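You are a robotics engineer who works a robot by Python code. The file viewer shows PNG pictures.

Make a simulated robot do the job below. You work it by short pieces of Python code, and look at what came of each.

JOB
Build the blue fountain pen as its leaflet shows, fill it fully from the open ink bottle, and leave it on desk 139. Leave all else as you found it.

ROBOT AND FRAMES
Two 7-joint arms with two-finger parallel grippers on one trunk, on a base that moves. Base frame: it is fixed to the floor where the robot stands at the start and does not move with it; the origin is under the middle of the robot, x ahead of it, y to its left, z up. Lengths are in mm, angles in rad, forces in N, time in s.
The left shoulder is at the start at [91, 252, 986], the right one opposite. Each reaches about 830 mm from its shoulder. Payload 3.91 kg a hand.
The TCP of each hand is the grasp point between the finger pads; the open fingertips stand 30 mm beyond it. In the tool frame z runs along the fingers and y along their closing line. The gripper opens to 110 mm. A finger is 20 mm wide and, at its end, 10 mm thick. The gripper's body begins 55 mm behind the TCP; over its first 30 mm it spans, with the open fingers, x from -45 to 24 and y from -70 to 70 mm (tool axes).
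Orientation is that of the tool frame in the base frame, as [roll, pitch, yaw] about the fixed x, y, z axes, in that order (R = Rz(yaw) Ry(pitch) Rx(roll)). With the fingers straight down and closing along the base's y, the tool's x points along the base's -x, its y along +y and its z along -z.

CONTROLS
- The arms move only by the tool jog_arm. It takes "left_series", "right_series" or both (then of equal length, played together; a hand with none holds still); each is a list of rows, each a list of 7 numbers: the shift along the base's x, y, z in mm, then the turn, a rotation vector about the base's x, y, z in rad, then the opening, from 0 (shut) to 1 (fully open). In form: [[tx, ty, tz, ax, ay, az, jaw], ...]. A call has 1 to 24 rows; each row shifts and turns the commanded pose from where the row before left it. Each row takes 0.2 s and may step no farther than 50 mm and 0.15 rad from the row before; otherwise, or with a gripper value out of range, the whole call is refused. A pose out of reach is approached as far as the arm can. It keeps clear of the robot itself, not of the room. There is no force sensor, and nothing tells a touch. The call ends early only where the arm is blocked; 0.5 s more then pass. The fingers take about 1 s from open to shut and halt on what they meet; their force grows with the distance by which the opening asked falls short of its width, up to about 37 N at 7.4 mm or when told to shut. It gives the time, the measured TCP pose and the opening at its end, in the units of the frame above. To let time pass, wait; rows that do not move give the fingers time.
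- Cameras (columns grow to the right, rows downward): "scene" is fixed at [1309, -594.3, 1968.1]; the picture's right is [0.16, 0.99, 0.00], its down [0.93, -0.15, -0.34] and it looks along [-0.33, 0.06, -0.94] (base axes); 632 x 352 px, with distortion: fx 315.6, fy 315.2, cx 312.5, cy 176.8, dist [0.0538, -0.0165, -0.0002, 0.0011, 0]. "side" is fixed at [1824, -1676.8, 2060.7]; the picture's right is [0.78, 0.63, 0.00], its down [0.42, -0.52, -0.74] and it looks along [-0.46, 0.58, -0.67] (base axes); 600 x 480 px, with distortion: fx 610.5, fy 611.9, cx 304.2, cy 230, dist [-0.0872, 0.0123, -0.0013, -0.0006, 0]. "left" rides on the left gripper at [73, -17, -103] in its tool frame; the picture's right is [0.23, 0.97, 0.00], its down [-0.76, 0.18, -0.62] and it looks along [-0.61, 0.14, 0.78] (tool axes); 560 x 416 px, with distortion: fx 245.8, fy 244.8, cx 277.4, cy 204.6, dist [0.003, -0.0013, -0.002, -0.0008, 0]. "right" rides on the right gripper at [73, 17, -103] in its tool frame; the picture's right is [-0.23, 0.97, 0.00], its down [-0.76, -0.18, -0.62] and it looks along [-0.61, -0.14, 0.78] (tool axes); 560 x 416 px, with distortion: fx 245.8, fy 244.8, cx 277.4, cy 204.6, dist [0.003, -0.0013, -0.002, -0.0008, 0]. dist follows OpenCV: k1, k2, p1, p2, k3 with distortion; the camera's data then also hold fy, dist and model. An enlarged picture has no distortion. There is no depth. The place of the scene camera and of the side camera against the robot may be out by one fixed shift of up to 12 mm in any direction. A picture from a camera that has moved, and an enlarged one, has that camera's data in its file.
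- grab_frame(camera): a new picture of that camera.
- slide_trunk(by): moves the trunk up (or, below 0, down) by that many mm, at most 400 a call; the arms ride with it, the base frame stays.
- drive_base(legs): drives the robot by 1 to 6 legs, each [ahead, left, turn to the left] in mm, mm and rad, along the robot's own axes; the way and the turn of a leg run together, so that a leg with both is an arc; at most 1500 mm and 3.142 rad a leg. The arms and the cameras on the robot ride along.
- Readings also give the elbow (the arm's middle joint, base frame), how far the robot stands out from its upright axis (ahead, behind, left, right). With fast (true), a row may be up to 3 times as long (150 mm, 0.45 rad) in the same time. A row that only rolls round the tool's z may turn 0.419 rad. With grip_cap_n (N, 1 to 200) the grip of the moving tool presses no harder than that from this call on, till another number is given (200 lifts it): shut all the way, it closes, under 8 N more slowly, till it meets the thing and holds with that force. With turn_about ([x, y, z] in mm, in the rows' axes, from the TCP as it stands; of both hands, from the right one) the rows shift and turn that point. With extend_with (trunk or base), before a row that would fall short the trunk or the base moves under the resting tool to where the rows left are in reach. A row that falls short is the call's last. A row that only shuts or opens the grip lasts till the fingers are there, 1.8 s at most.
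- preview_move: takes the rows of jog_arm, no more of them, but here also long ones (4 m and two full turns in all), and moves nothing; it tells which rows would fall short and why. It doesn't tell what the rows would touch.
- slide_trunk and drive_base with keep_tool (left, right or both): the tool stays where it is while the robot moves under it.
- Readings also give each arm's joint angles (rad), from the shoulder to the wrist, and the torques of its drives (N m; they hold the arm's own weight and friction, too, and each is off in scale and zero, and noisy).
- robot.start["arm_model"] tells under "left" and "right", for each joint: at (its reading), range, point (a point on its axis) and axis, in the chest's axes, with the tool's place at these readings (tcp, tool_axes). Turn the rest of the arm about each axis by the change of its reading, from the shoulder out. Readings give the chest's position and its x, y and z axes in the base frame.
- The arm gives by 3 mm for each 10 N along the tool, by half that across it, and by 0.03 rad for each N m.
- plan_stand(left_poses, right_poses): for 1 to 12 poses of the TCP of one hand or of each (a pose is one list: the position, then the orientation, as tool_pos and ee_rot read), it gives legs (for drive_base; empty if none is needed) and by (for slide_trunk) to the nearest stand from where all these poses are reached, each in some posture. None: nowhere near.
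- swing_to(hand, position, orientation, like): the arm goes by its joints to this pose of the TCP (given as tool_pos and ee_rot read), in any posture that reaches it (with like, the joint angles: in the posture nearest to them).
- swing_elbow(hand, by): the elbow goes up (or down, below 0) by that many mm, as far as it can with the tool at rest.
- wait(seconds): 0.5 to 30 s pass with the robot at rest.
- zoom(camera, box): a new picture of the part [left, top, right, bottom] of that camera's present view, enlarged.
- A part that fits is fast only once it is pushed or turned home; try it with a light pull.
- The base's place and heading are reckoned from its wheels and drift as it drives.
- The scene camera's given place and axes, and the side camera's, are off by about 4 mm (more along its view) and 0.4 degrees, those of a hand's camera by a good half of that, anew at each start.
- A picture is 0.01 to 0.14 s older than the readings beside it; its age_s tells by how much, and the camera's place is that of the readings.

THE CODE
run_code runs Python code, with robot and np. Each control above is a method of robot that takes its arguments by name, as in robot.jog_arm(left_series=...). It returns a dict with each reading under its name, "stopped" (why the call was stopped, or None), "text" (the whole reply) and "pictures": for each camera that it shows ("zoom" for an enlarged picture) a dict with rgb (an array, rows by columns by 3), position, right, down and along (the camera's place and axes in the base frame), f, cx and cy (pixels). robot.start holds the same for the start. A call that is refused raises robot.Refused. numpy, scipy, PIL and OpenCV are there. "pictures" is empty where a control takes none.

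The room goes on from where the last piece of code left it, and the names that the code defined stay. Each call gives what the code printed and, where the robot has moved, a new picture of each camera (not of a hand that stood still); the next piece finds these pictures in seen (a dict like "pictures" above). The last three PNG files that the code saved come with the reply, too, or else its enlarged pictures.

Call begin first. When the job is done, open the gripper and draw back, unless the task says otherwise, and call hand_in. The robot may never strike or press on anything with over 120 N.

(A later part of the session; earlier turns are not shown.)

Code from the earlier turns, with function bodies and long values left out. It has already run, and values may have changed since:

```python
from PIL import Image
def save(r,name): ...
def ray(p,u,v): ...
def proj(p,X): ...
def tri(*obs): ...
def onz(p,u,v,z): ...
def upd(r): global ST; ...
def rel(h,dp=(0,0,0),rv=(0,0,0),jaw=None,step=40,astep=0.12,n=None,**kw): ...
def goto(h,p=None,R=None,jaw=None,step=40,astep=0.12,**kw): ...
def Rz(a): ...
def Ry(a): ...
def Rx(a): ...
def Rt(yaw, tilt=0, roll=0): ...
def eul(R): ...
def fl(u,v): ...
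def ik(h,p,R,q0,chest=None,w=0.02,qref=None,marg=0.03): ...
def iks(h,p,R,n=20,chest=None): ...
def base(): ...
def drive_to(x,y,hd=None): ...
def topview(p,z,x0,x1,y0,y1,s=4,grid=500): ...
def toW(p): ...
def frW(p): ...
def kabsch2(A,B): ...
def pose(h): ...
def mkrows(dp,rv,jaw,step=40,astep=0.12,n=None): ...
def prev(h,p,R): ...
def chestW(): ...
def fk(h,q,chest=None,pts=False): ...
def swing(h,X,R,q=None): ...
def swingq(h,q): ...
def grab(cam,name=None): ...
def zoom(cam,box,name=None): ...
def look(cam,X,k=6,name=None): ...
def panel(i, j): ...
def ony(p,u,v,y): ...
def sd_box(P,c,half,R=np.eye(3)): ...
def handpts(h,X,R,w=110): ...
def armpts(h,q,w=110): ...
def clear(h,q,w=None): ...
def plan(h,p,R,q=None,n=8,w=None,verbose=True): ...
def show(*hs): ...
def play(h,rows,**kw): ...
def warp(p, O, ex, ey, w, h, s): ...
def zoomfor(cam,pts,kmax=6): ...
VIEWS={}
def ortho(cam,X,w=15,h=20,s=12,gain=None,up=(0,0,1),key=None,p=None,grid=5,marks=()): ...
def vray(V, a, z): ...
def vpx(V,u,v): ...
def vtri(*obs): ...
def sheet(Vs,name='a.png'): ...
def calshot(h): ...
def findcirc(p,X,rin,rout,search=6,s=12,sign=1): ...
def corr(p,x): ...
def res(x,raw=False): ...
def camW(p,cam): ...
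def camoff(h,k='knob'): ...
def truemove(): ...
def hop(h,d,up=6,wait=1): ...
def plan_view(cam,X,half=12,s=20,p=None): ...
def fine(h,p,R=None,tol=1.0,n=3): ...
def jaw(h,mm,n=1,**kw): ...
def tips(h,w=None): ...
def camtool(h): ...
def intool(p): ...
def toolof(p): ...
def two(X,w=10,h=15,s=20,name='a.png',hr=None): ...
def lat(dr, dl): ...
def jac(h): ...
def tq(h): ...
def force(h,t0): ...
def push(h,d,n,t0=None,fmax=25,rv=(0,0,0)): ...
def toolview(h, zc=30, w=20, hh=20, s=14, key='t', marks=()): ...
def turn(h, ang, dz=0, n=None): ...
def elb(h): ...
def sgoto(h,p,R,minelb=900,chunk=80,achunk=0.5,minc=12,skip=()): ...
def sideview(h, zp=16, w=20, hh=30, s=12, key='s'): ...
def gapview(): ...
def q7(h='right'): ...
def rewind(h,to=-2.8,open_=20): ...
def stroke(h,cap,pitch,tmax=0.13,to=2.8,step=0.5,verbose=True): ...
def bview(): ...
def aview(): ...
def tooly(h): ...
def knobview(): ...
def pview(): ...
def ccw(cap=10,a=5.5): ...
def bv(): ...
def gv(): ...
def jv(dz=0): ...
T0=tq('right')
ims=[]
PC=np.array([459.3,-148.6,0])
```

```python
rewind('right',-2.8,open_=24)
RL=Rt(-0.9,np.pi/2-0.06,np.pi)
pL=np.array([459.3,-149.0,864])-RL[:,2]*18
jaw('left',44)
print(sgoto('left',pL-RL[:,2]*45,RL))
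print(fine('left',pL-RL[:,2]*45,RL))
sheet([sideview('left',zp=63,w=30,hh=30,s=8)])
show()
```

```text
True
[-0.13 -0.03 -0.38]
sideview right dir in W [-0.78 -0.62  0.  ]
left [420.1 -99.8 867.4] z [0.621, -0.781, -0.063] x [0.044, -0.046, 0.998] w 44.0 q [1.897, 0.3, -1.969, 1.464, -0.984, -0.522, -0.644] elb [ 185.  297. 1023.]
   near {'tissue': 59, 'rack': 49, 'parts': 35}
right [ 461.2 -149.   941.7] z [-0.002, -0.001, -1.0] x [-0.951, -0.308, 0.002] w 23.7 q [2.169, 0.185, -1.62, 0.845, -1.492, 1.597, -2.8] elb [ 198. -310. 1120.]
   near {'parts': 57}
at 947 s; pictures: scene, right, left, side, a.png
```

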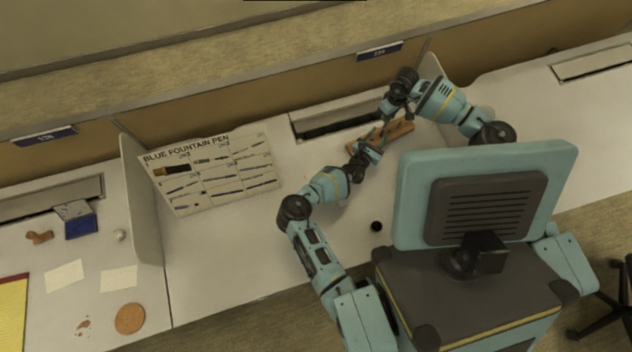

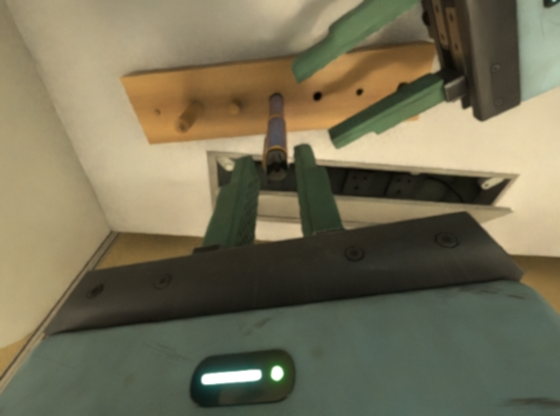

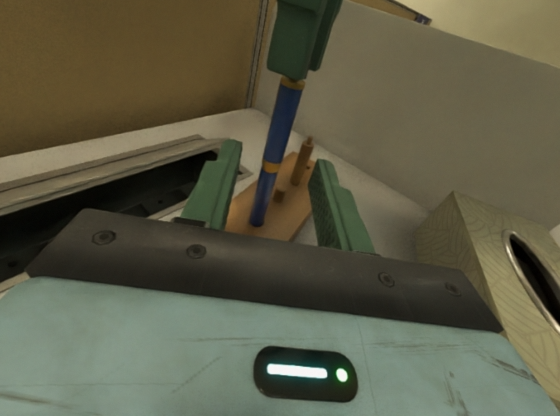

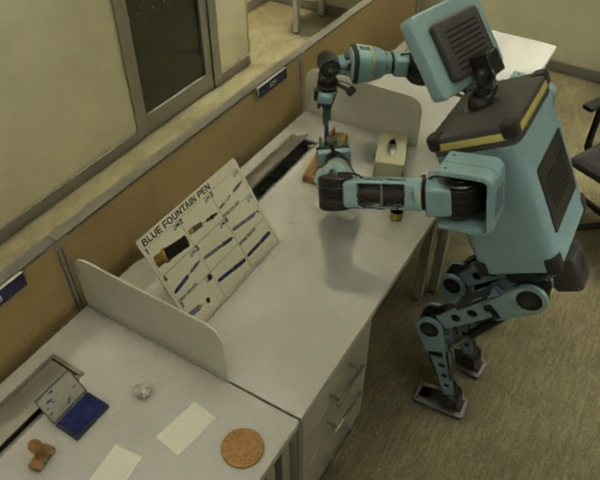

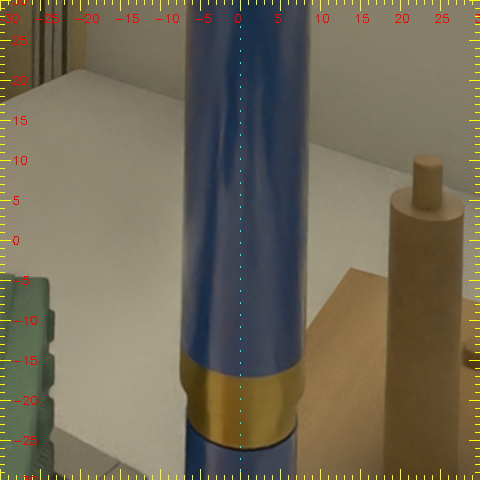

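```python
goto('left',pL,RL,step=15);print(fine('left',pL,RL))
jaw('left',26)
sheet([sideview('left',zp=18,w=22,hh=30,s=10),toolview('right',zc=55,w=22,hh=37,s=8)])
show()
```

```text
[-0.05 -0.53 -0.68]
sideview right dir in W [-0.79 -0.62 -0.  ]
left [ 448.5 -134.2  864.4] z [0.619, -0.783, -0.055] x [0.034, -0.043, 0.998] w 27.8 q [1.848, 0.176, -1.909, 1.244, -1.115, -0.44, -0.518] elb [ 188.  252. 1006.]
   near {'rack': 45, 'parts': 5}
right [ 461.1 -148.9  941.5] z [-0.002, -0.001, -1.0] x [-0.951, -0.308, 0.002] w 23.7 q [2.169, 0.185, -1.62, 0.845, -1.492, 1.597, -2.8] elb [ 198. -310. 1120.]
   near {'parts': 57}
at 949 s; pictures: scene, left, side, a.png
```

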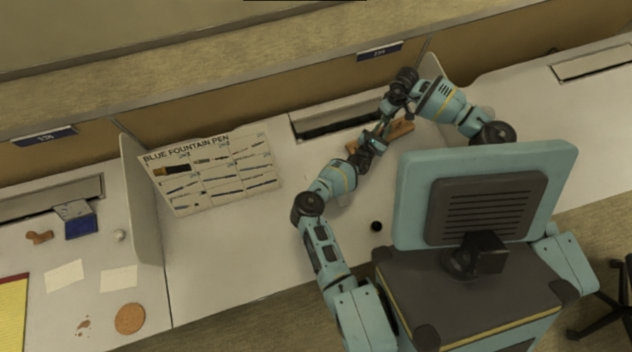

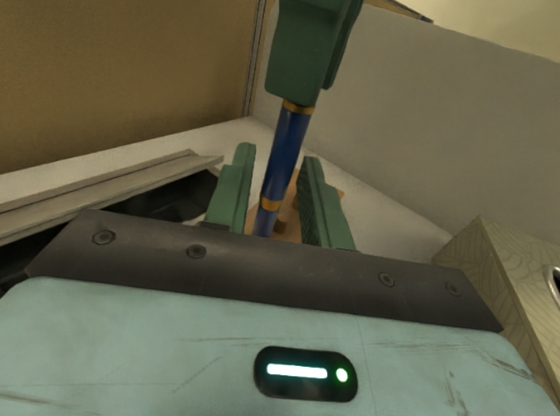

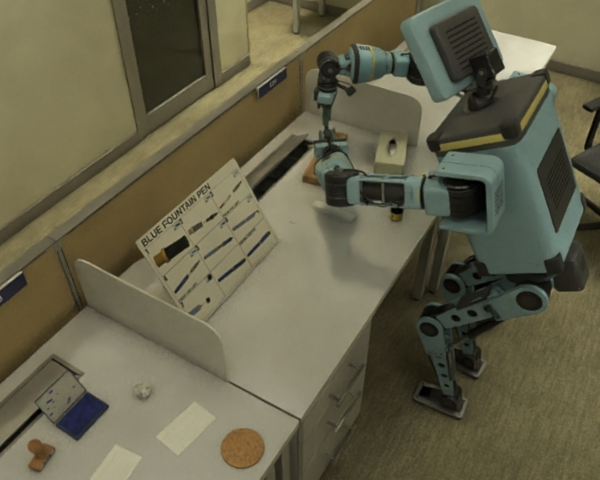

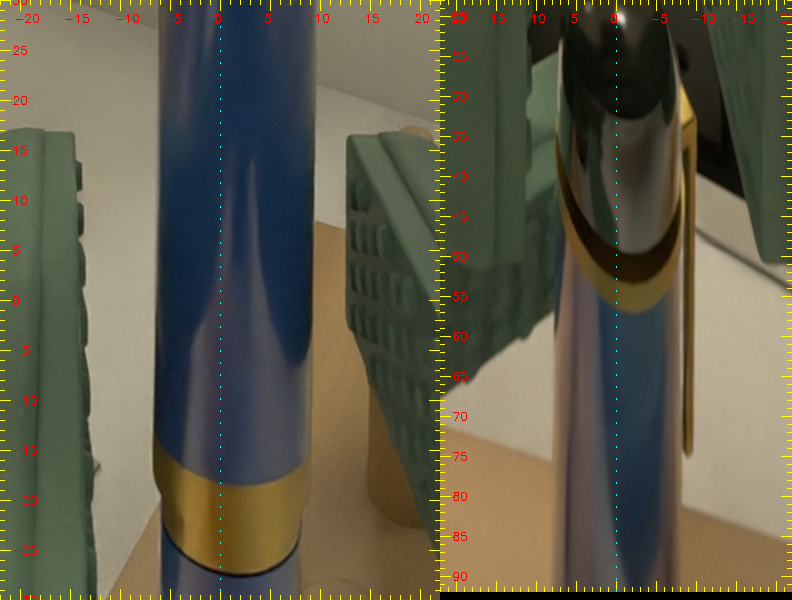

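```python
rel('left',VIEWS['s']['ex']*0.7,n=1)
TL=tq('left')
print(jaw('left',0,grip_cap_n=30),force('left',TL).round(1),pose('left')[0])
sheet([sideview('left',zp=18,w=22,hh=30,s=10),toolview('right',zc=40,w=22,hh=25,s=12),ortho('left',[459.3,-149,910],w=20,h=20,s=12,key='l')])
```

```text
14.6 [ 0.2 -0.   0.2] [ 448.34 -134.36  864.4 ]
sideview right dir in W [-0.79 -0.62 -0.  ]
l left ex [-0.87 -0.49  0.  ] elev 17 dist 125 size 480 480
at 951 s; pictures: scene, left, side, a.png
```

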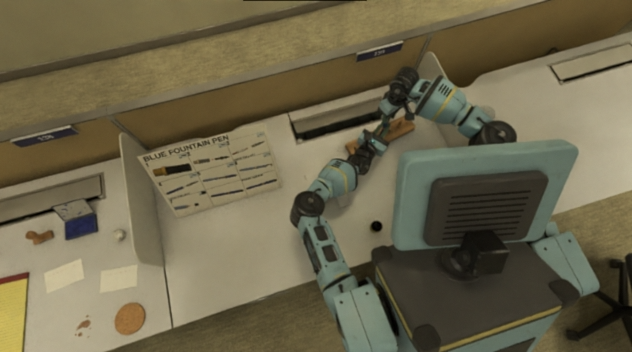

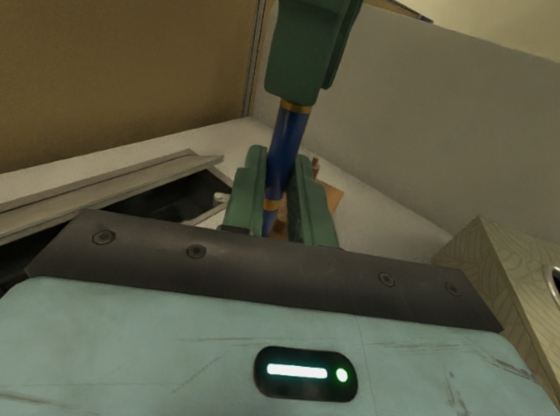

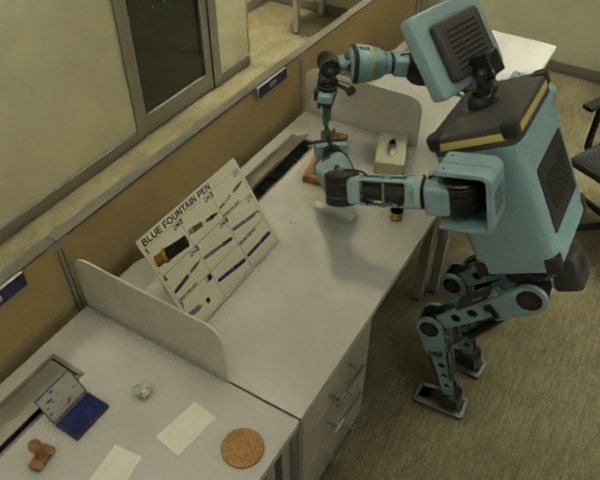

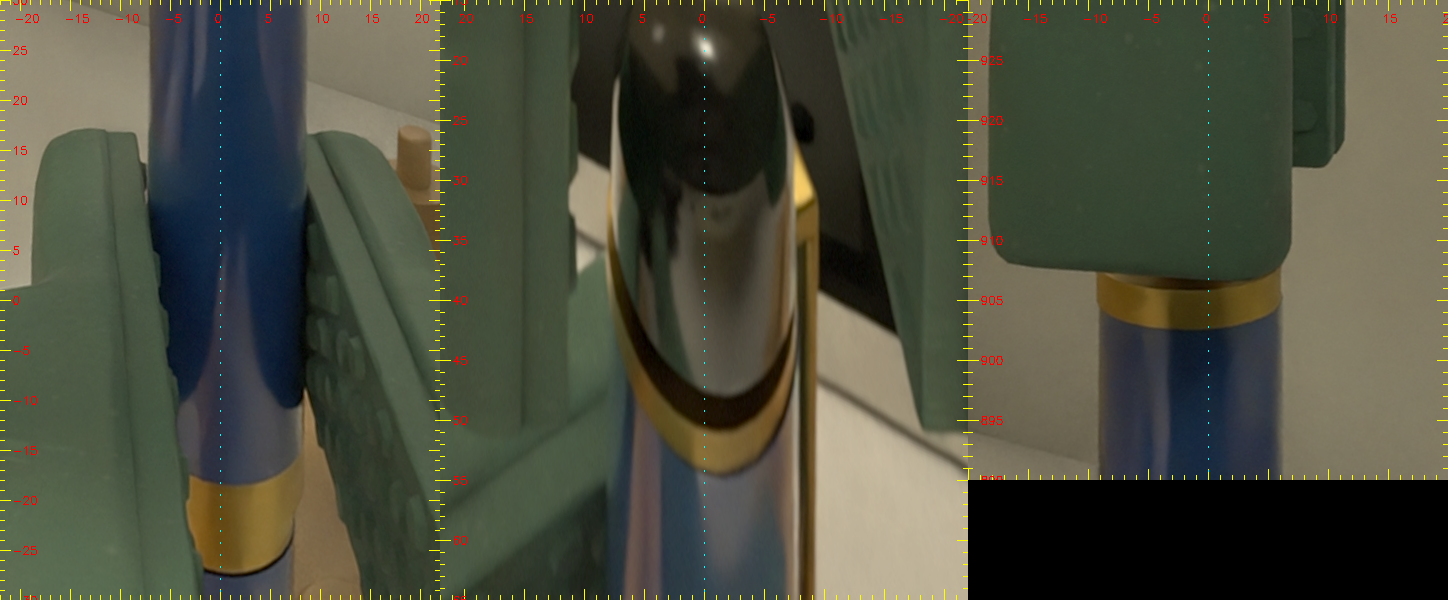

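```python
rel('right',[-0.5,0.7,0],n=1)
stroke('right',25,1.0,tmax=0.08,to=2.7,step=0.55)
print(force('left',TL).round(1))
sheet([ortho('left',[460,-148.3,910],w=20,h=20,s=12,key='l'),toolview('right',zc=40,w=20,hh=20,s=12)])
```

```text
w 13.6 t7 [np.float64(-0.01), np.float64(-0.04), np.float64(-0.01), np.float64(0.02), np.float64(-0.05), np.float64(-0.06), np.float64(-0.06), np.float64(-0.03), np.float64(-0.02), np.float64(0.0)] q7 2.709 F [-0.06  0.62 -0.84] [ 459.48 -148.49  940.6 ]
[ 2.8 -2.9 -0.1]
l left ex [-0.87 -0.5   0.  ] elev 17 dist 124 size 480 480
at 964 s; pictures: scene, right, side, a.png
```

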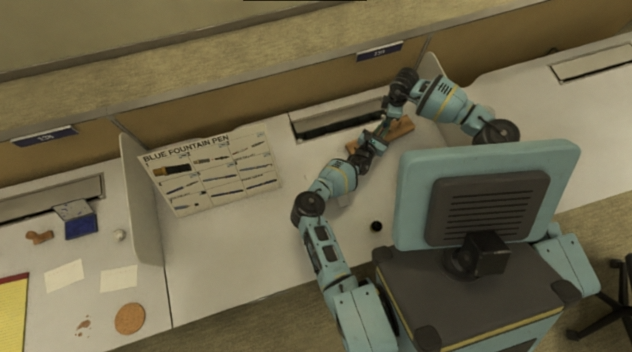

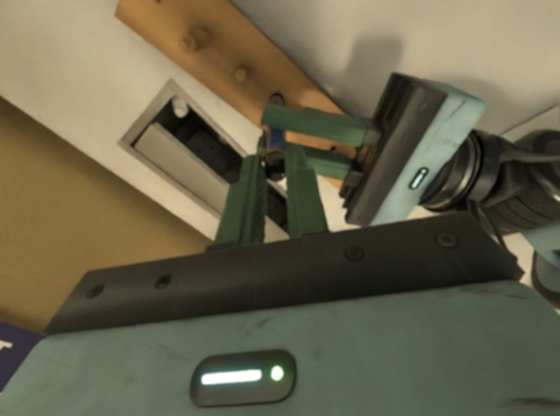

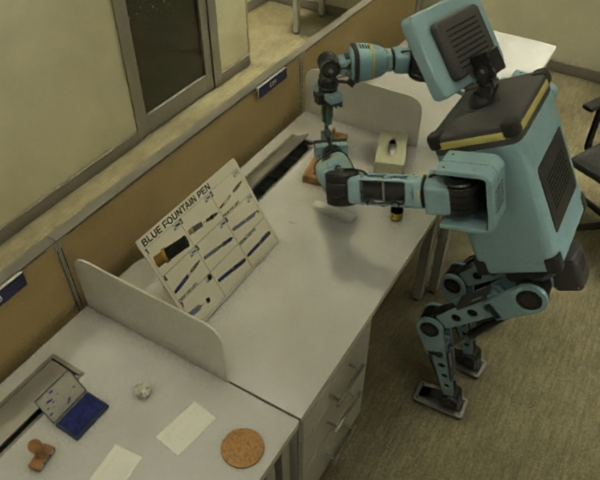

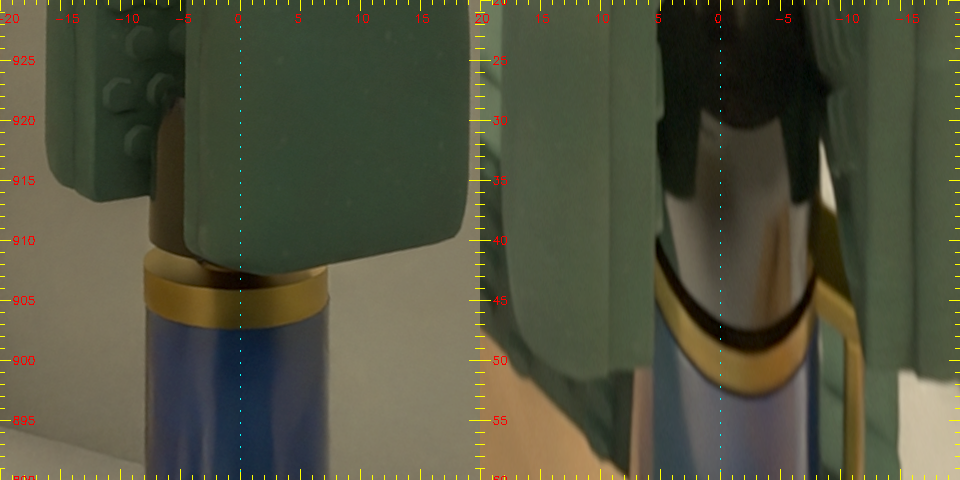

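```python
rewind('right',-2.8,open_=22)
rel('right',[0,0,0.6],n=1)
print(pose('right')[0])
a=toolview('right',zc=40,w=20,hh=20,s=12)
stroke('right',25,1.0,tmax=0.07,to=2.7,step=0.55)
print(force('left',TL).round(1))
sheet([a,ortho('left',[460,-148.3,910],w=20,h=20,s=12,key='l'),toolview('right',zc=40,w=20,hh=20,s=12)])
```

```text
[ 459.08 -148.57  941.  ]
w 13.4 t7 [np.float64(-0.01), np.float64(-0.08), np.float64(-0.06), np.float64(-0.09), np.float64(-0.1), np.float64(0.02), np.float64(-0.07), np.float64(0.05), np.float64(-0.02), np.float64(0.01)] q7 2.702 F [-1.68 -1.85 -1.85] [ 459.06 -147.07  941.8 ]
[1.4 2.1 1. ]
l left ex [-0.87 -0.5   0.  ] elev 17 dist 125 size 480 480
at 986 s; pictures: scene, side, a.png
```

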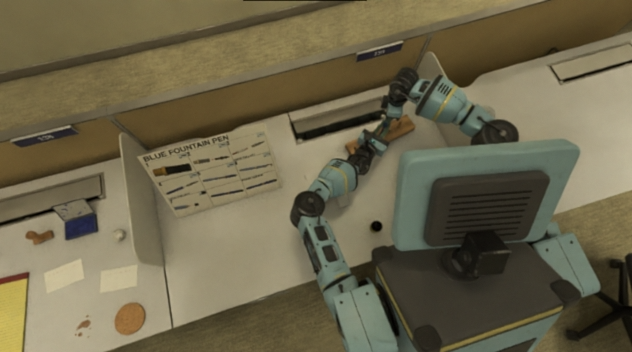

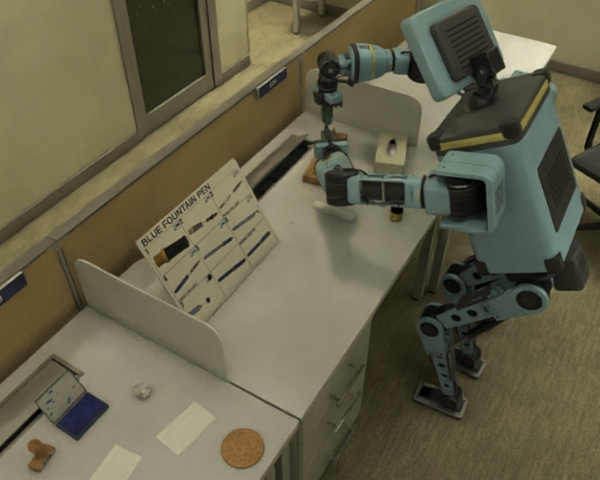

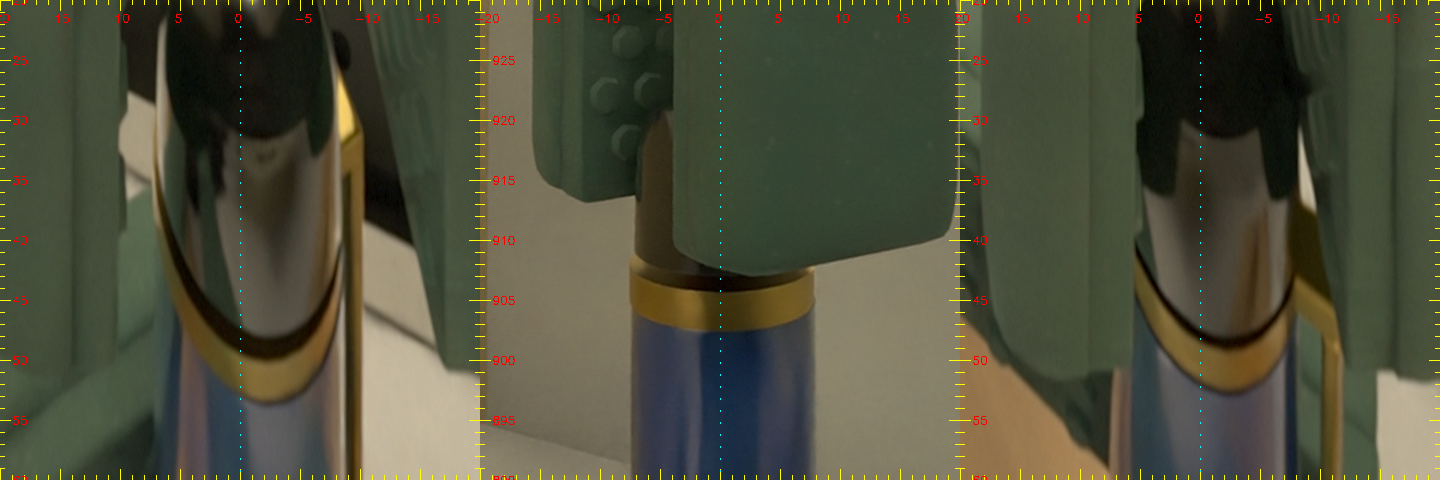

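```python
rewind('right',-2.8,open_=22)
rel('right',[0,0,0.4],n=1)
print(pose('right')[0])
stroke('right',25,1.0,tmax=0.08,to=2.7,step=0.5)
print(force('left',TL).round(1))
sheet([ortho('left',[460,-148.3,910],w=20,h=20,s=12,key='l'),toolview('right',zc=40,w=20,hh=20,s=12)])
```

```text
[ 459.59 -146.6   940.8 ]
w 13.5 t7 [np.float64(-0.07), np.float64(-0.05), np.float64(-0.02), np.float64(0.02), np.float64(-0.01), np.float64(0.03), np.float64(-0.04), np.float64(-0.04), np.float64(0.01), np.float64(0.01), np.float64(0.01)] q7 2.698 F [-1.27  0.82 -3.81] [ 459.55 -147.2   940.8 ]
[ 2.1 -0.9  2.1]
l left ex [-0.86 -0.51  0.  ] elev 18 dist 123 size 480 480
at 1009 s; pictures: scene, side, a.png
```

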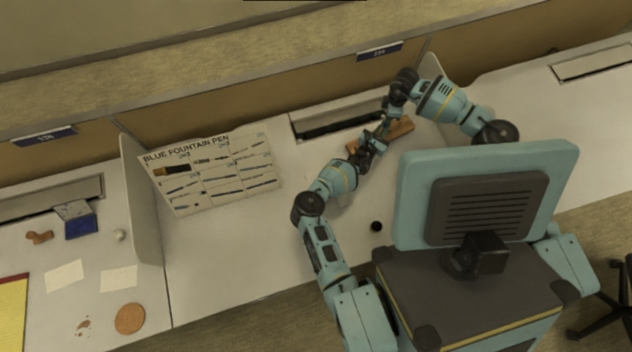

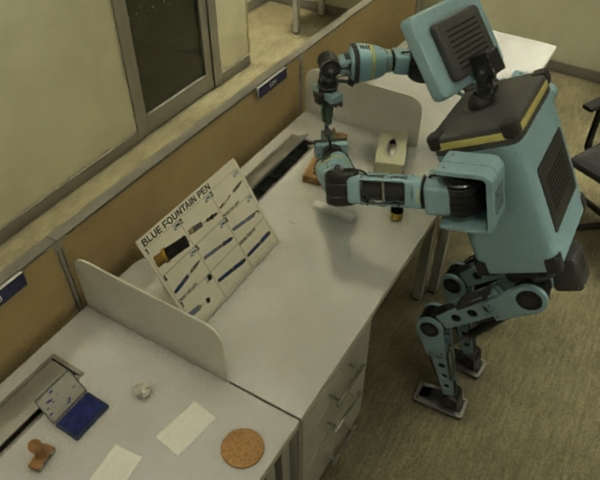

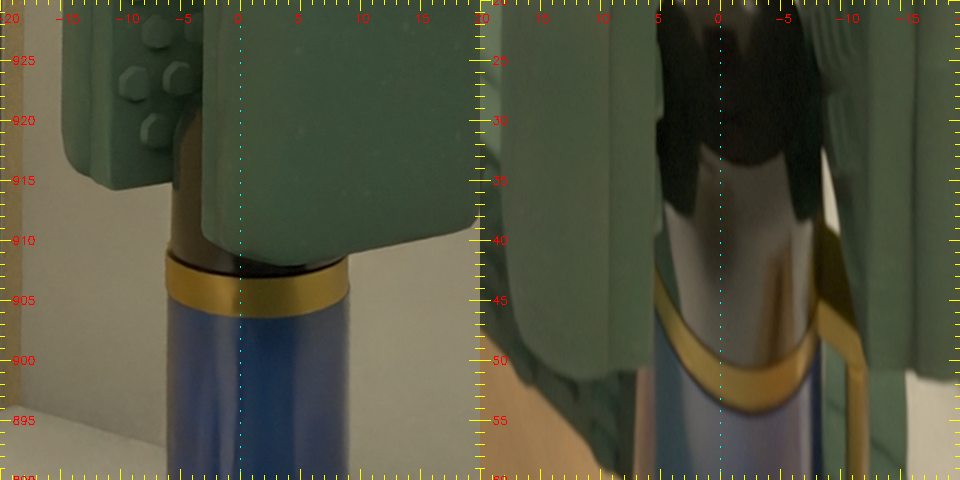

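```python
rewind('right',-2.8,open_=22)
rel('right',[0,-0.3,-0.8],n=1)
print(pose('right')[0])
a=toolview('right',zc=40,w=20,hh=20,s=12)
stroke('right',25,0.3,tmax=0.2,to=-0.3,step=0.25)
print(force('left',TL).round(1))
sheet([a,ortho('left',[460,-148.3,910],w=20,h=20,s=12,key='l'),toolview('right',zc=40,w=20,hh=20,s=12)])
```

```text
[ 458.27 -146.92  941.1 ]
w 13.8 t7 [np.float64(-0.01), np.float64(-0.01), np.float64(-0.04), np.float64(-0.03), np.float64(-0.03), np.float64(-0.02), np.float64(-0.02), np.float64(0.04), np.float64(0.13), np.float64(0.14)] q7 -0.302 F [-0.49  1.04 -1.42] [ 460.52 -146.05  941.4 ]
[ 0.  -0.5 -0.1]
l left ex [-0.86 -0.51  0.  ] elev 17 dist 124 size 480 480
at 1028 s; pictures: scene, right, side, a.png
```

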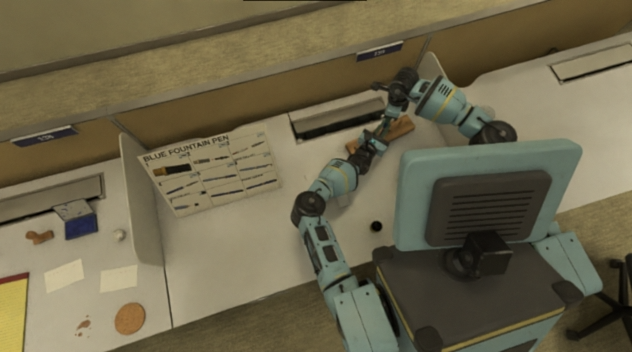

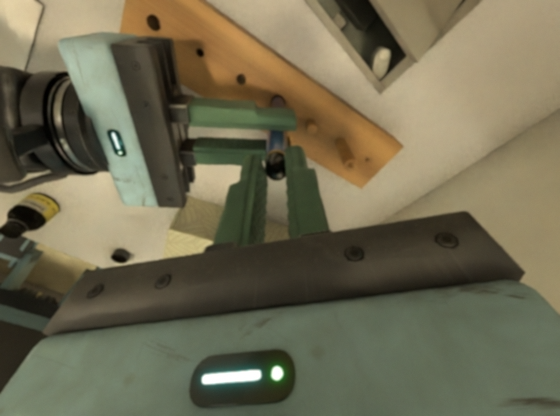

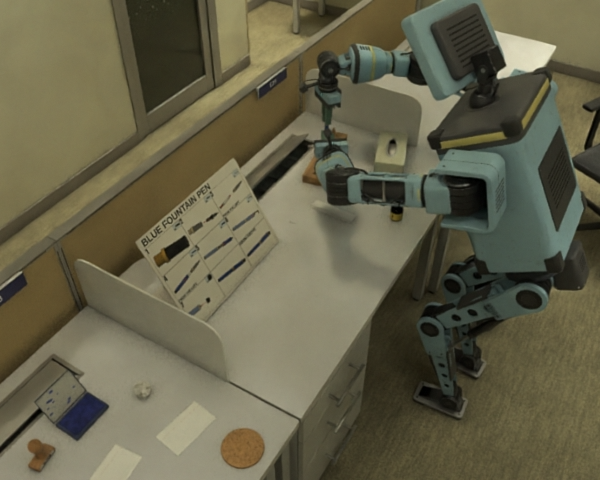

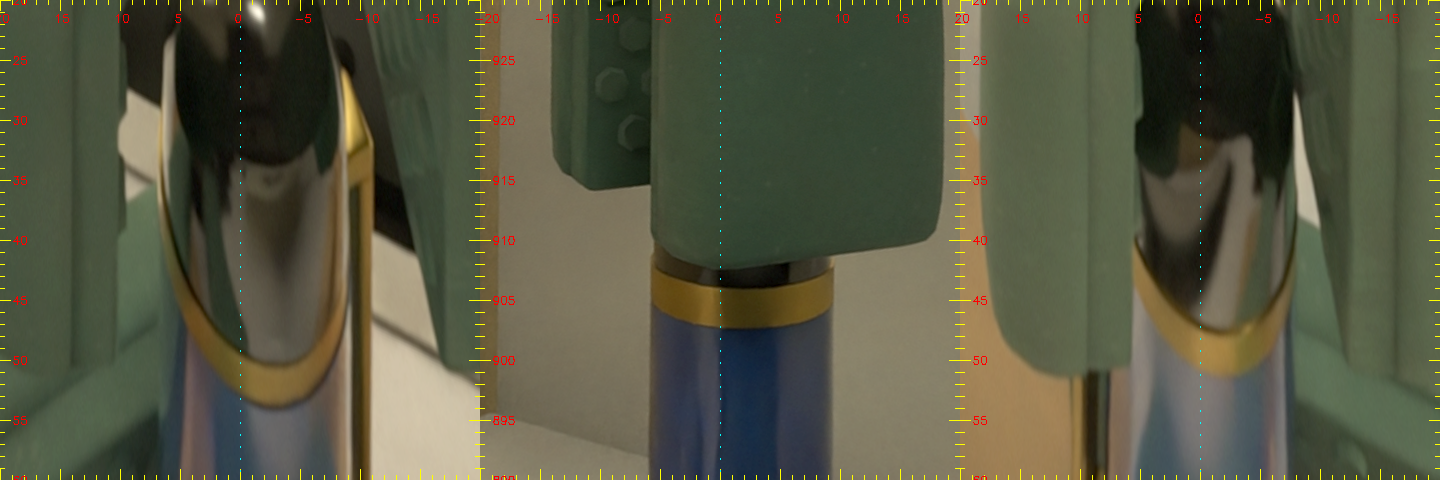

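```python
lg=[]
for i in range(2):
    turn('right',0.15);lg.append(tq('right')[6])
print(lg)
jaw('right',30)
rel('right',[0,0,40],step=20)
turn('right',-2.8-q7('right'))
sheet([ortho('left',[460,-148.3,905],w=20,h=25,s=12,key='l'),toolview('right',zc=80,w=20,hh=25,s=12)])
show()
```

```text
[np.float64(0.05), np.float64(0.0)]
l left ex [-0.86 -0.51  0.  ] elev 20 dist 126 size 480 600
left [ 450.  -135.5  865.6] z [0.618, -0.784, -0.058] x [0.033, -0.047, 0.998] w 14.3 q [1.827, 0.168, -1.911, 1.225, -1.138, -0.438, -0.504] elb [ 186.  250. 1007.]
   near {'rack': 45, 'parts': 1}
right [ 459.9 -147.8  981.6] z [-0.001, -0.001, -1.0] x [-0.954, -0.299, 0.001] w 29.4 q [2.183, 0.171, -1.536, 0.812, -1.534, 1.677, -2.803] elb [ 199. -305. 1139.]
at 1035 s; pictures: scene, right, side, a.png
```

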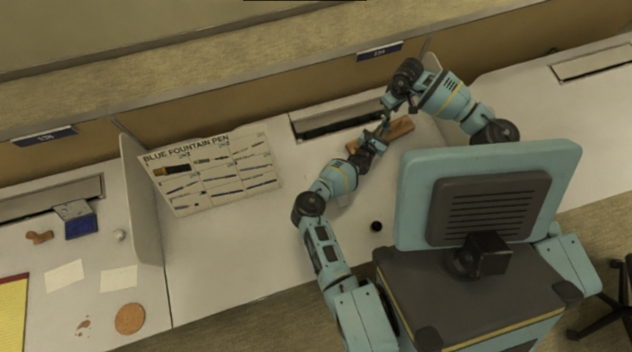

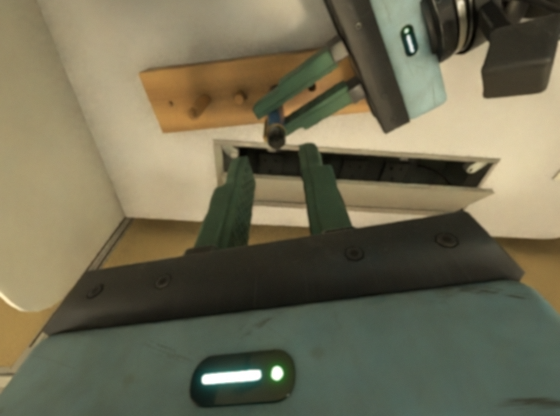

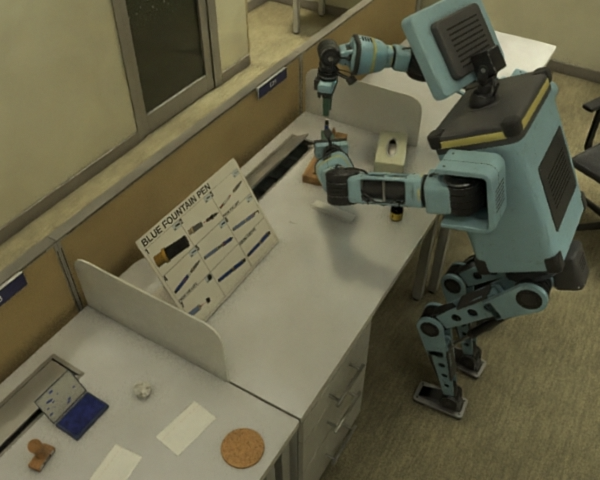

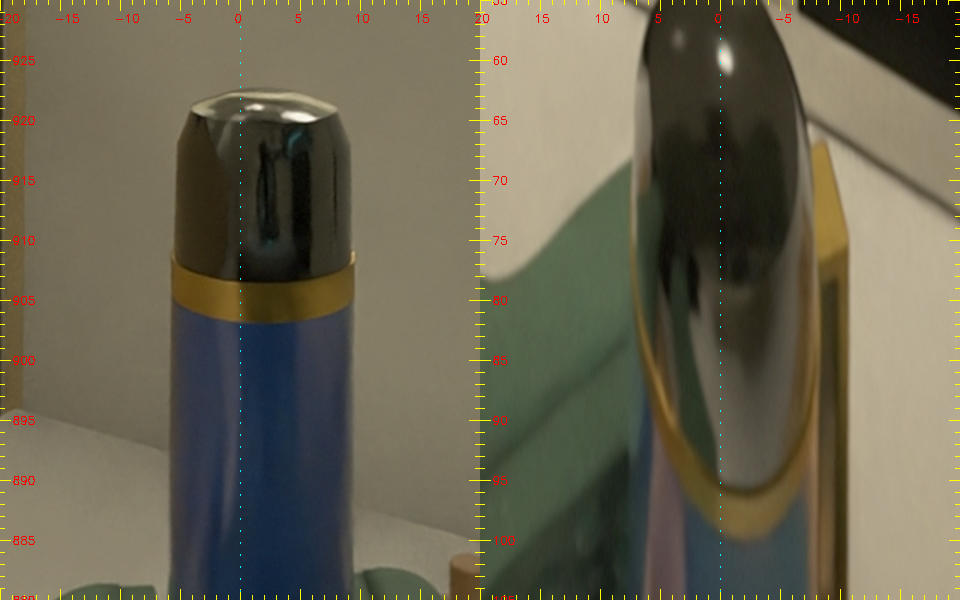

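```python
goto('right',[459.6,-147.6,940.0],step=12);print(fine('right',[459.6,-147.6,940.0]))
a=toolview('right',zc=40,w=18,hh=20,s=12)
print(jaw('right',0,grip_cap_n=25),tq('right')[6]);T0=tq('right');TL=tq('left')
ims=[a]
for i in range(6):
    turn('right',0.06);print(i,tq('right')[6],force('right',T0).round(1),(tq('left')-TL).round(2))
jaw('right',24);turn('right',-2.8-q7('right'))
ims.append(toolview('right',zc=40,w=18,hh=20,s=12))
sheet(ims)
```

```text
[ 0.01 -0.4  -0.7 ]
14.0 -0.03
0 0.12 [ 0.5 -0.8 -0.4] [-1.01  0.68  0.17  0.57 -0.05 -0.21 -0.01]
1 0.04 [ 0.3 -1.   0.1] [-1.1   0.63  0.34  0.64  0.04 -0.18 -0.04]
2 0.0 [ 0.8 -1.2  0.2] [-0.65  0.9   0.13 -0.02  0.02 -0.04 -0.01]
3 0.05 [ 2.2 -0.6 -0.2] [-0.83  1.53  0.01 -0.38  0.26 -0.25  0.01]
4 -0.02 [ 2.1 -1.1  1.4] [ 0.51  0.79  0.27 -0.22  0.28 -0.19  0.04]
5 0.09 [ 1.1 -0.  -0.3] [-0.01  0.38  0.45 -0.5   0.28 -0.26 -0.02]
at 1043 s; pictures: scene, right, side, a.png
```

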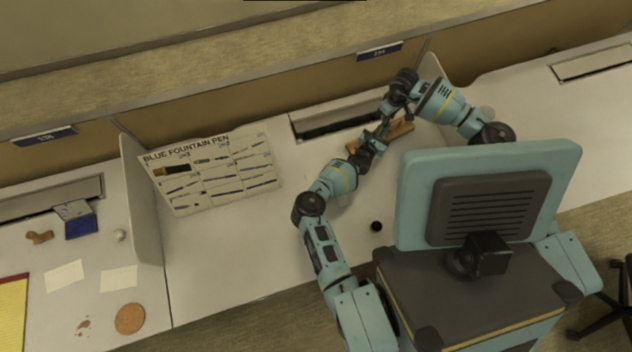

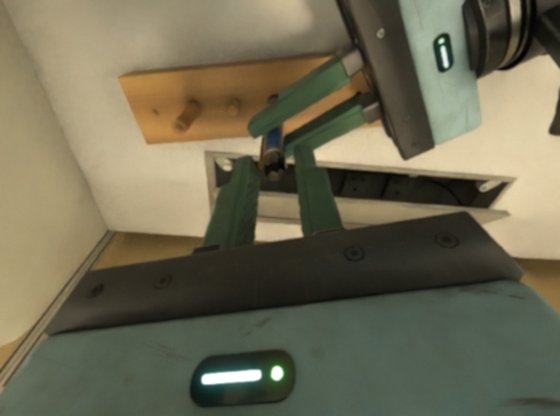

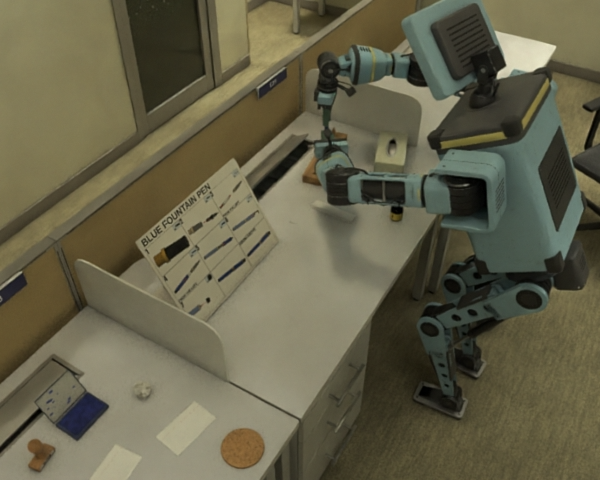

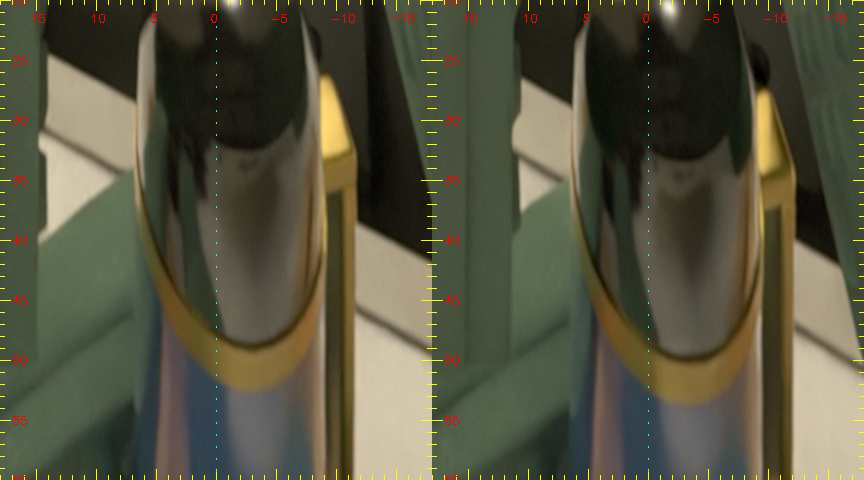

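```python
jaw('right',40)
turn('right',1.46-q7('right'))
sheet([toolview('right',zc=60,w=25,hh=45,s=9)])
```

```text
at 1051 s; pictures: scene, right, side, a.png
```

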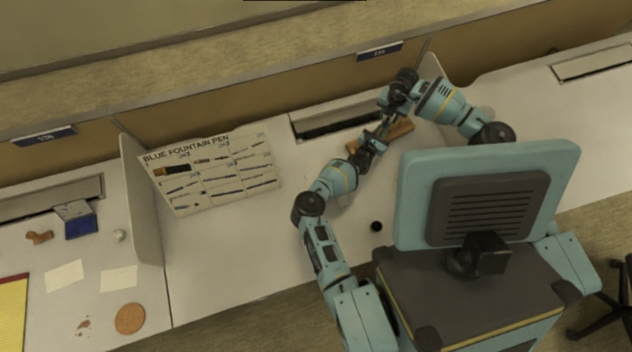

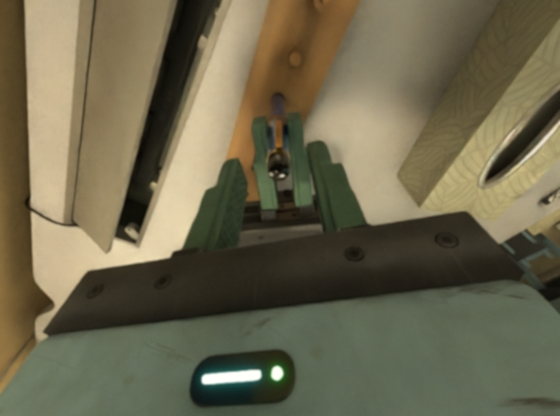

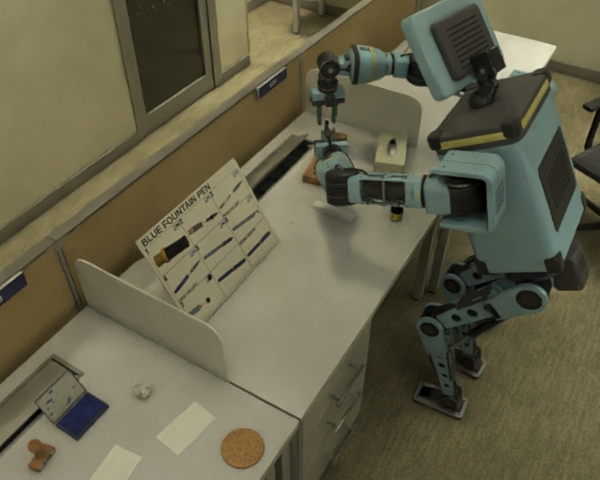

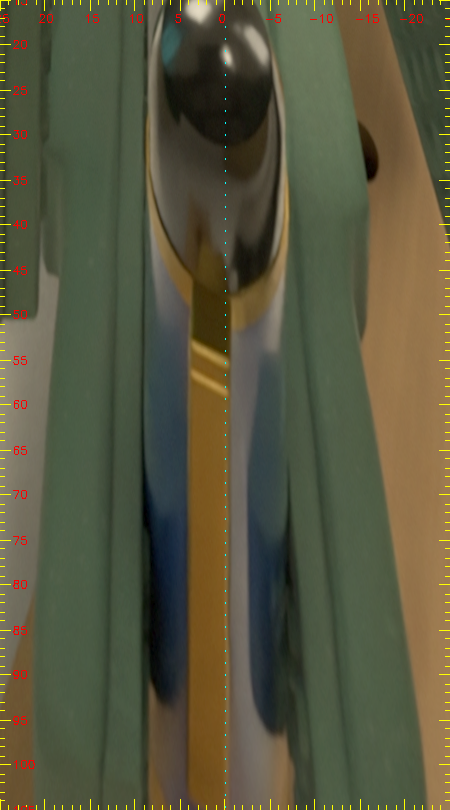

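```python
jaw('right',26)
turn('right',-2.8-q7('right'))
print(jaw('left',0,grip_cap_n=36))
print(pose('right')[0])
a=toolview('right',zc=40,w=18,hh=20,s=12)
print(jaw('right',0,grip_cap_n=30),tq('right')[6]);T0=tq('right');TL=tq('left')
lg=[]
for i in range(7):
    turn('right',0.13);lg.append(tq('right')[6])
    if lg[-1]>0.22: break
print(np.array(lg),np.mean(lg),force('right',T0).round(1))
T0=tq('right')
push('right',[0,0,0.8],3,T0,fmax=4)
jaw('right',26);turn('right',-2.8-q7('right'))
sheet([a,toolview('right',zc=40,w=18,hh=20,s=12),ortho('left',[460,-148.3,905],w=18,h=20,s=12,key='l')])
```

```text
14.3
[ 460.56 -147.15  939.1 ]
13.7 -0.08
[0.1  0.07 0.1  0.14 0.14 0.13 0.04] 0.10285714285714287 [-0.1 -1.  -0.1]
1 cmd [0.  0.  0.8] got [-0.1 -0.4  0.5] z 938.4 F [ 0.4 -0.4 -1.6] w 13.5 t7 0.05
2 cmd [0.  0.  1.6] got [-0.  -0.9  1.7] z 939.6 F [ 0.4 -1.3 -2.8] w 13.5 t7 -0.03
3 cmd [0.  0.  2.4] got [ 0.4 -0.6  2.4] z 940.3 F [-0.3 -1.6 -3.8] w 13.5 t7 -0.05
l left ex [-0.86 -0.51  0.  ] elev 20 dist 126 size 432 480
at 1067 s; pictures: scene, right, side, a.png
```

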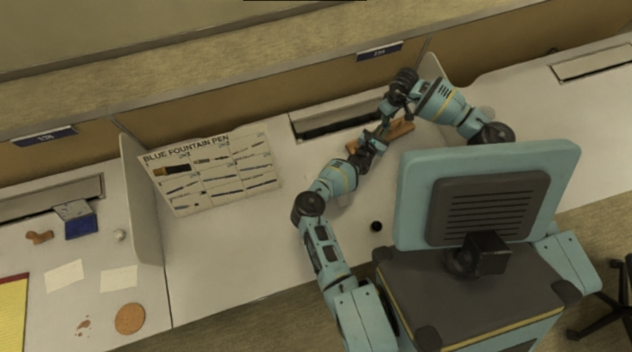

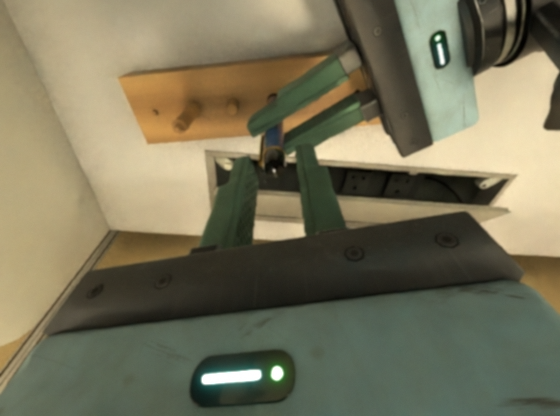

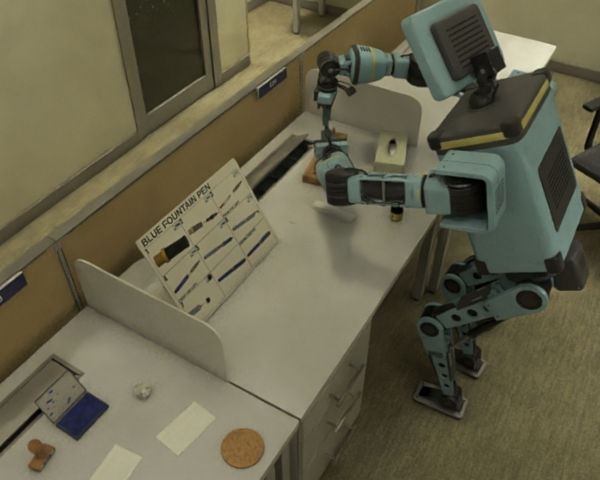

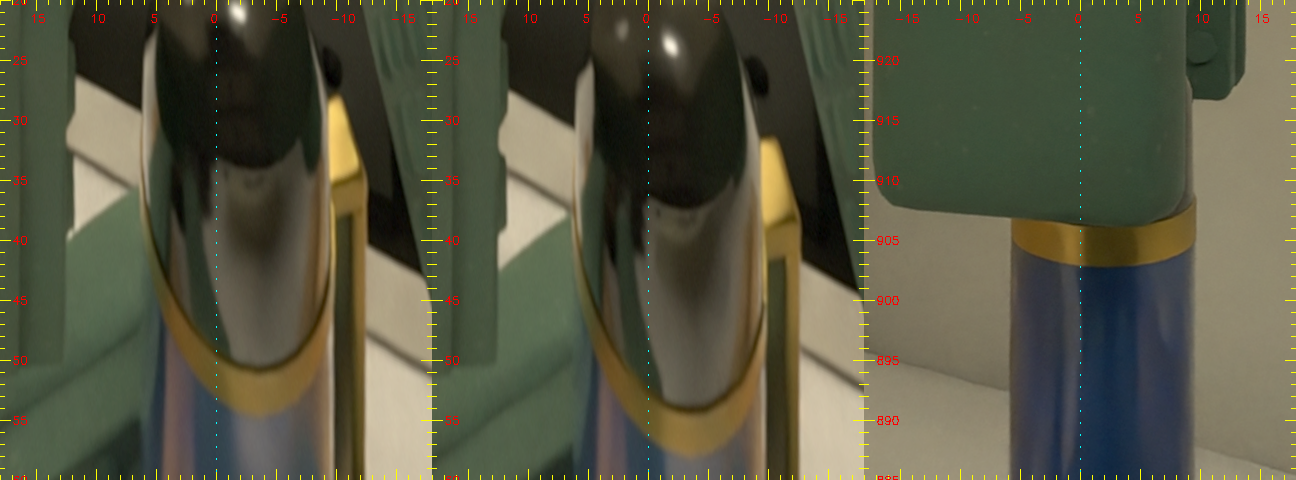

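```python
jaw('right',40)
rel('right',[0,0,50],step=20)
print(sgoto('right',[400,-230,1010],Rt(0.3,0.0,0)) if False else '')
print(pose('right')[1].round(2), Rt(0.3,0,0).round(2))
z=robot.zoom(camera='scene',box=[130,115,295,225]);Image.fromarray(z['pictures']['zoom']['rgb']).save('a.png')
z=robot.zoom(camera='side',box=[125,150,290,325]);Image.fromarray(z['pictures']['zoom']['rgb']).save('b.png')
show()
```

```text
[[-0.95 -0.31  0.  ]
 [-0.31  0.95 -0.  ]
 [-0.   -0.   -1.  ]] [[-0.96 -0.3   0.  ]
 [-0.3   0.96  0.  ]
 [ 0.    0.   -1.  ]]
left [ 448.8 -134.7  864.6] z [0.618, -0.784, -0.06] x [0.034, -0.049, 0.998] w 14.3 q [1.834, 0.169, -1.909, 1.232, -1.126, -0.438, -0.513] elb [ 188.  252. 1011.]
   near {'rack': 47, 'parts': 3}
right [ 460.2 -147.1  991.8] z [0.002, -0.002, -1.0] x [-0.95, -0.311, -0.001] w 40.7 q [2.196, 0.157, -1.508, 0.791, -1.552, 1.702, -2.822] elb [ 196. -305. 1140.]
at 1068 s; pictures: scene, right, side, a.png, b.png
```

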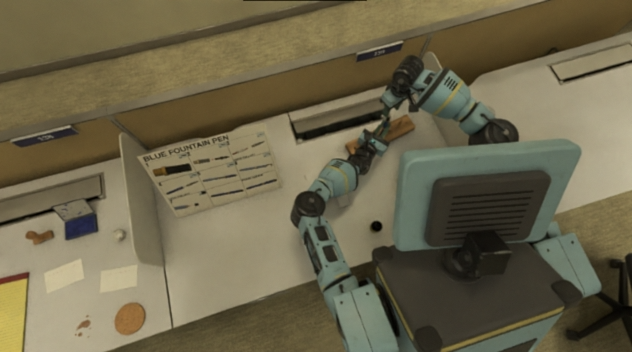

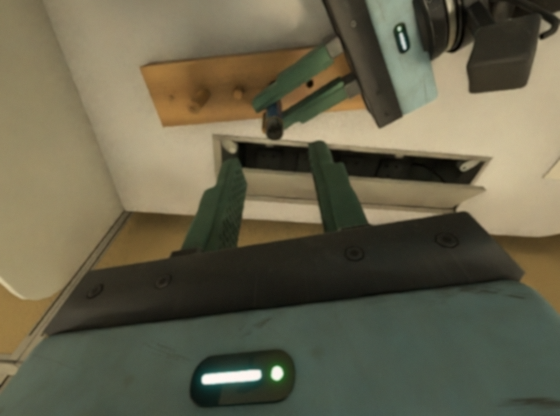

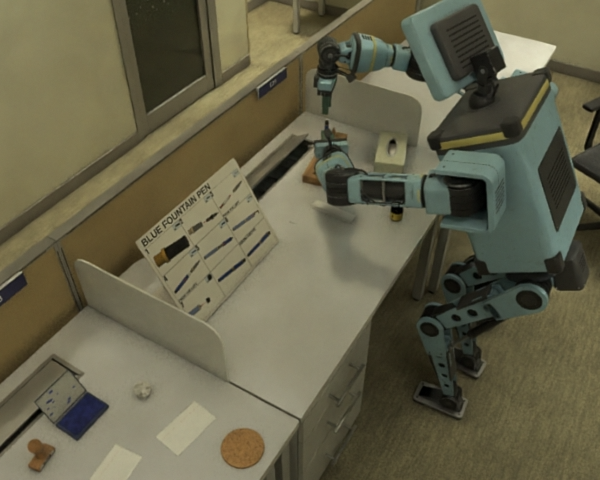

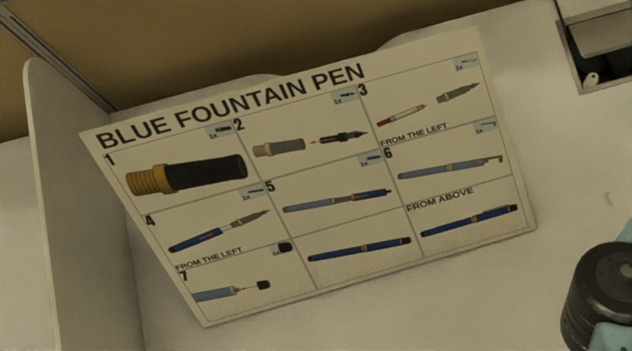

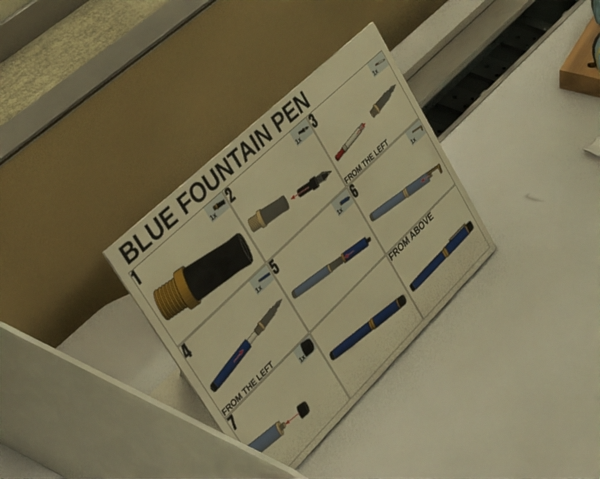

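```python
RR=Rt(0.3,0,0)
plan('right',[340,-250,1000],RR)
print(sgoto('right',[340,-250,1000],RR))
jaw('left',24)
p0,R0=pose('left')
rel('left',-R0[:,2]*6+np.array([0,0,-4.]),n=2)
a=sideview('left',zp=24,w=22,hh=30,s=10)
for yaw,roll,P in [(-0.9,np.pi,[290,190,790]),(-0.3,np.pi,[290,190,790]),(-1.57,np.pi,[300,10,790]),(-1.57,np.pi,[180,220,790]),(0,0,[290,190,790])]:
    print(yaw,roll,P);q=plan('left',[380,0,920],R0,verbose=False);plan('left',P,Rt(yaw,0,roll),q=q)
sheet([a]);show()
```

```text
right plan q [2.19, 0.71, -1.46, 1.63, -1.48, 1.74, -2.51] err 0 elb [ 135. -474. 1135.] {}
True
sideview right dir in W [-0.79 -0.62 -0.  ]
-0.9 3.141592653589793 [290, 190, 790]
left plan q [2.45, 0.55, -2.45, 1.82, 1.75, -0.84, -2.97] err 0 elb [ 152.  380. 1180.] {'desk': 8}
-0.3 3.141592653589793 [290, 190, 790]
left plan q [2.48, 0.52, -2.5, 1.82, 1.79, -0.8, -2.38] err 0 elb [ 153.  372. 1189.] {'desk': 8}
-1.57 3.141592653589793 [300, 10, 790]
left plan q [2.47, -0.03, -2.5, 1.56, -0.98, 0.73, -0.44] err 1 elb [ 185.  195. 1198.] {'desk': 8, 'rack': 56}
-1.57 3.141592653589793 [180, 220, 790]
left plan q [2.51, 0.78, -2.52, 2.24, -1.74, 0.89, -0.19] err 0 elb [ 106.  445. 1178.] {'desk': 8}
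0 0 [290, 190, 790]
left plan q [2.28, 0.67, -2.2, 1.82, -1.54, 1.04, -2.05] err 95 elb [ 141.  413. 1134.] {'desk': 9}
left [ 445.3 -129.2  861.1] z [0.617, -0.785, -0.059] x [0.034, -0.048, 0.998] w 24.1 q [1.84, 0.194, -1.908, 1.265, -1.11, -0.443, -0.539] elb [ 189.  261. 1003.]
   near {'rack': 43, 'parts': 2}
right [ 340.4 -249.5 1000.2] z [-0.001, -0.002, -1.0] x [-0.955, -0.297, 0.002] w 40.7 q [2.206, 0.705, -1.463, 1.627, -1.471, 1.751, -2.512] elb [ 137. -472. 1134.]
at 1072 s; pictures: scene, right, left, side, a.png
```

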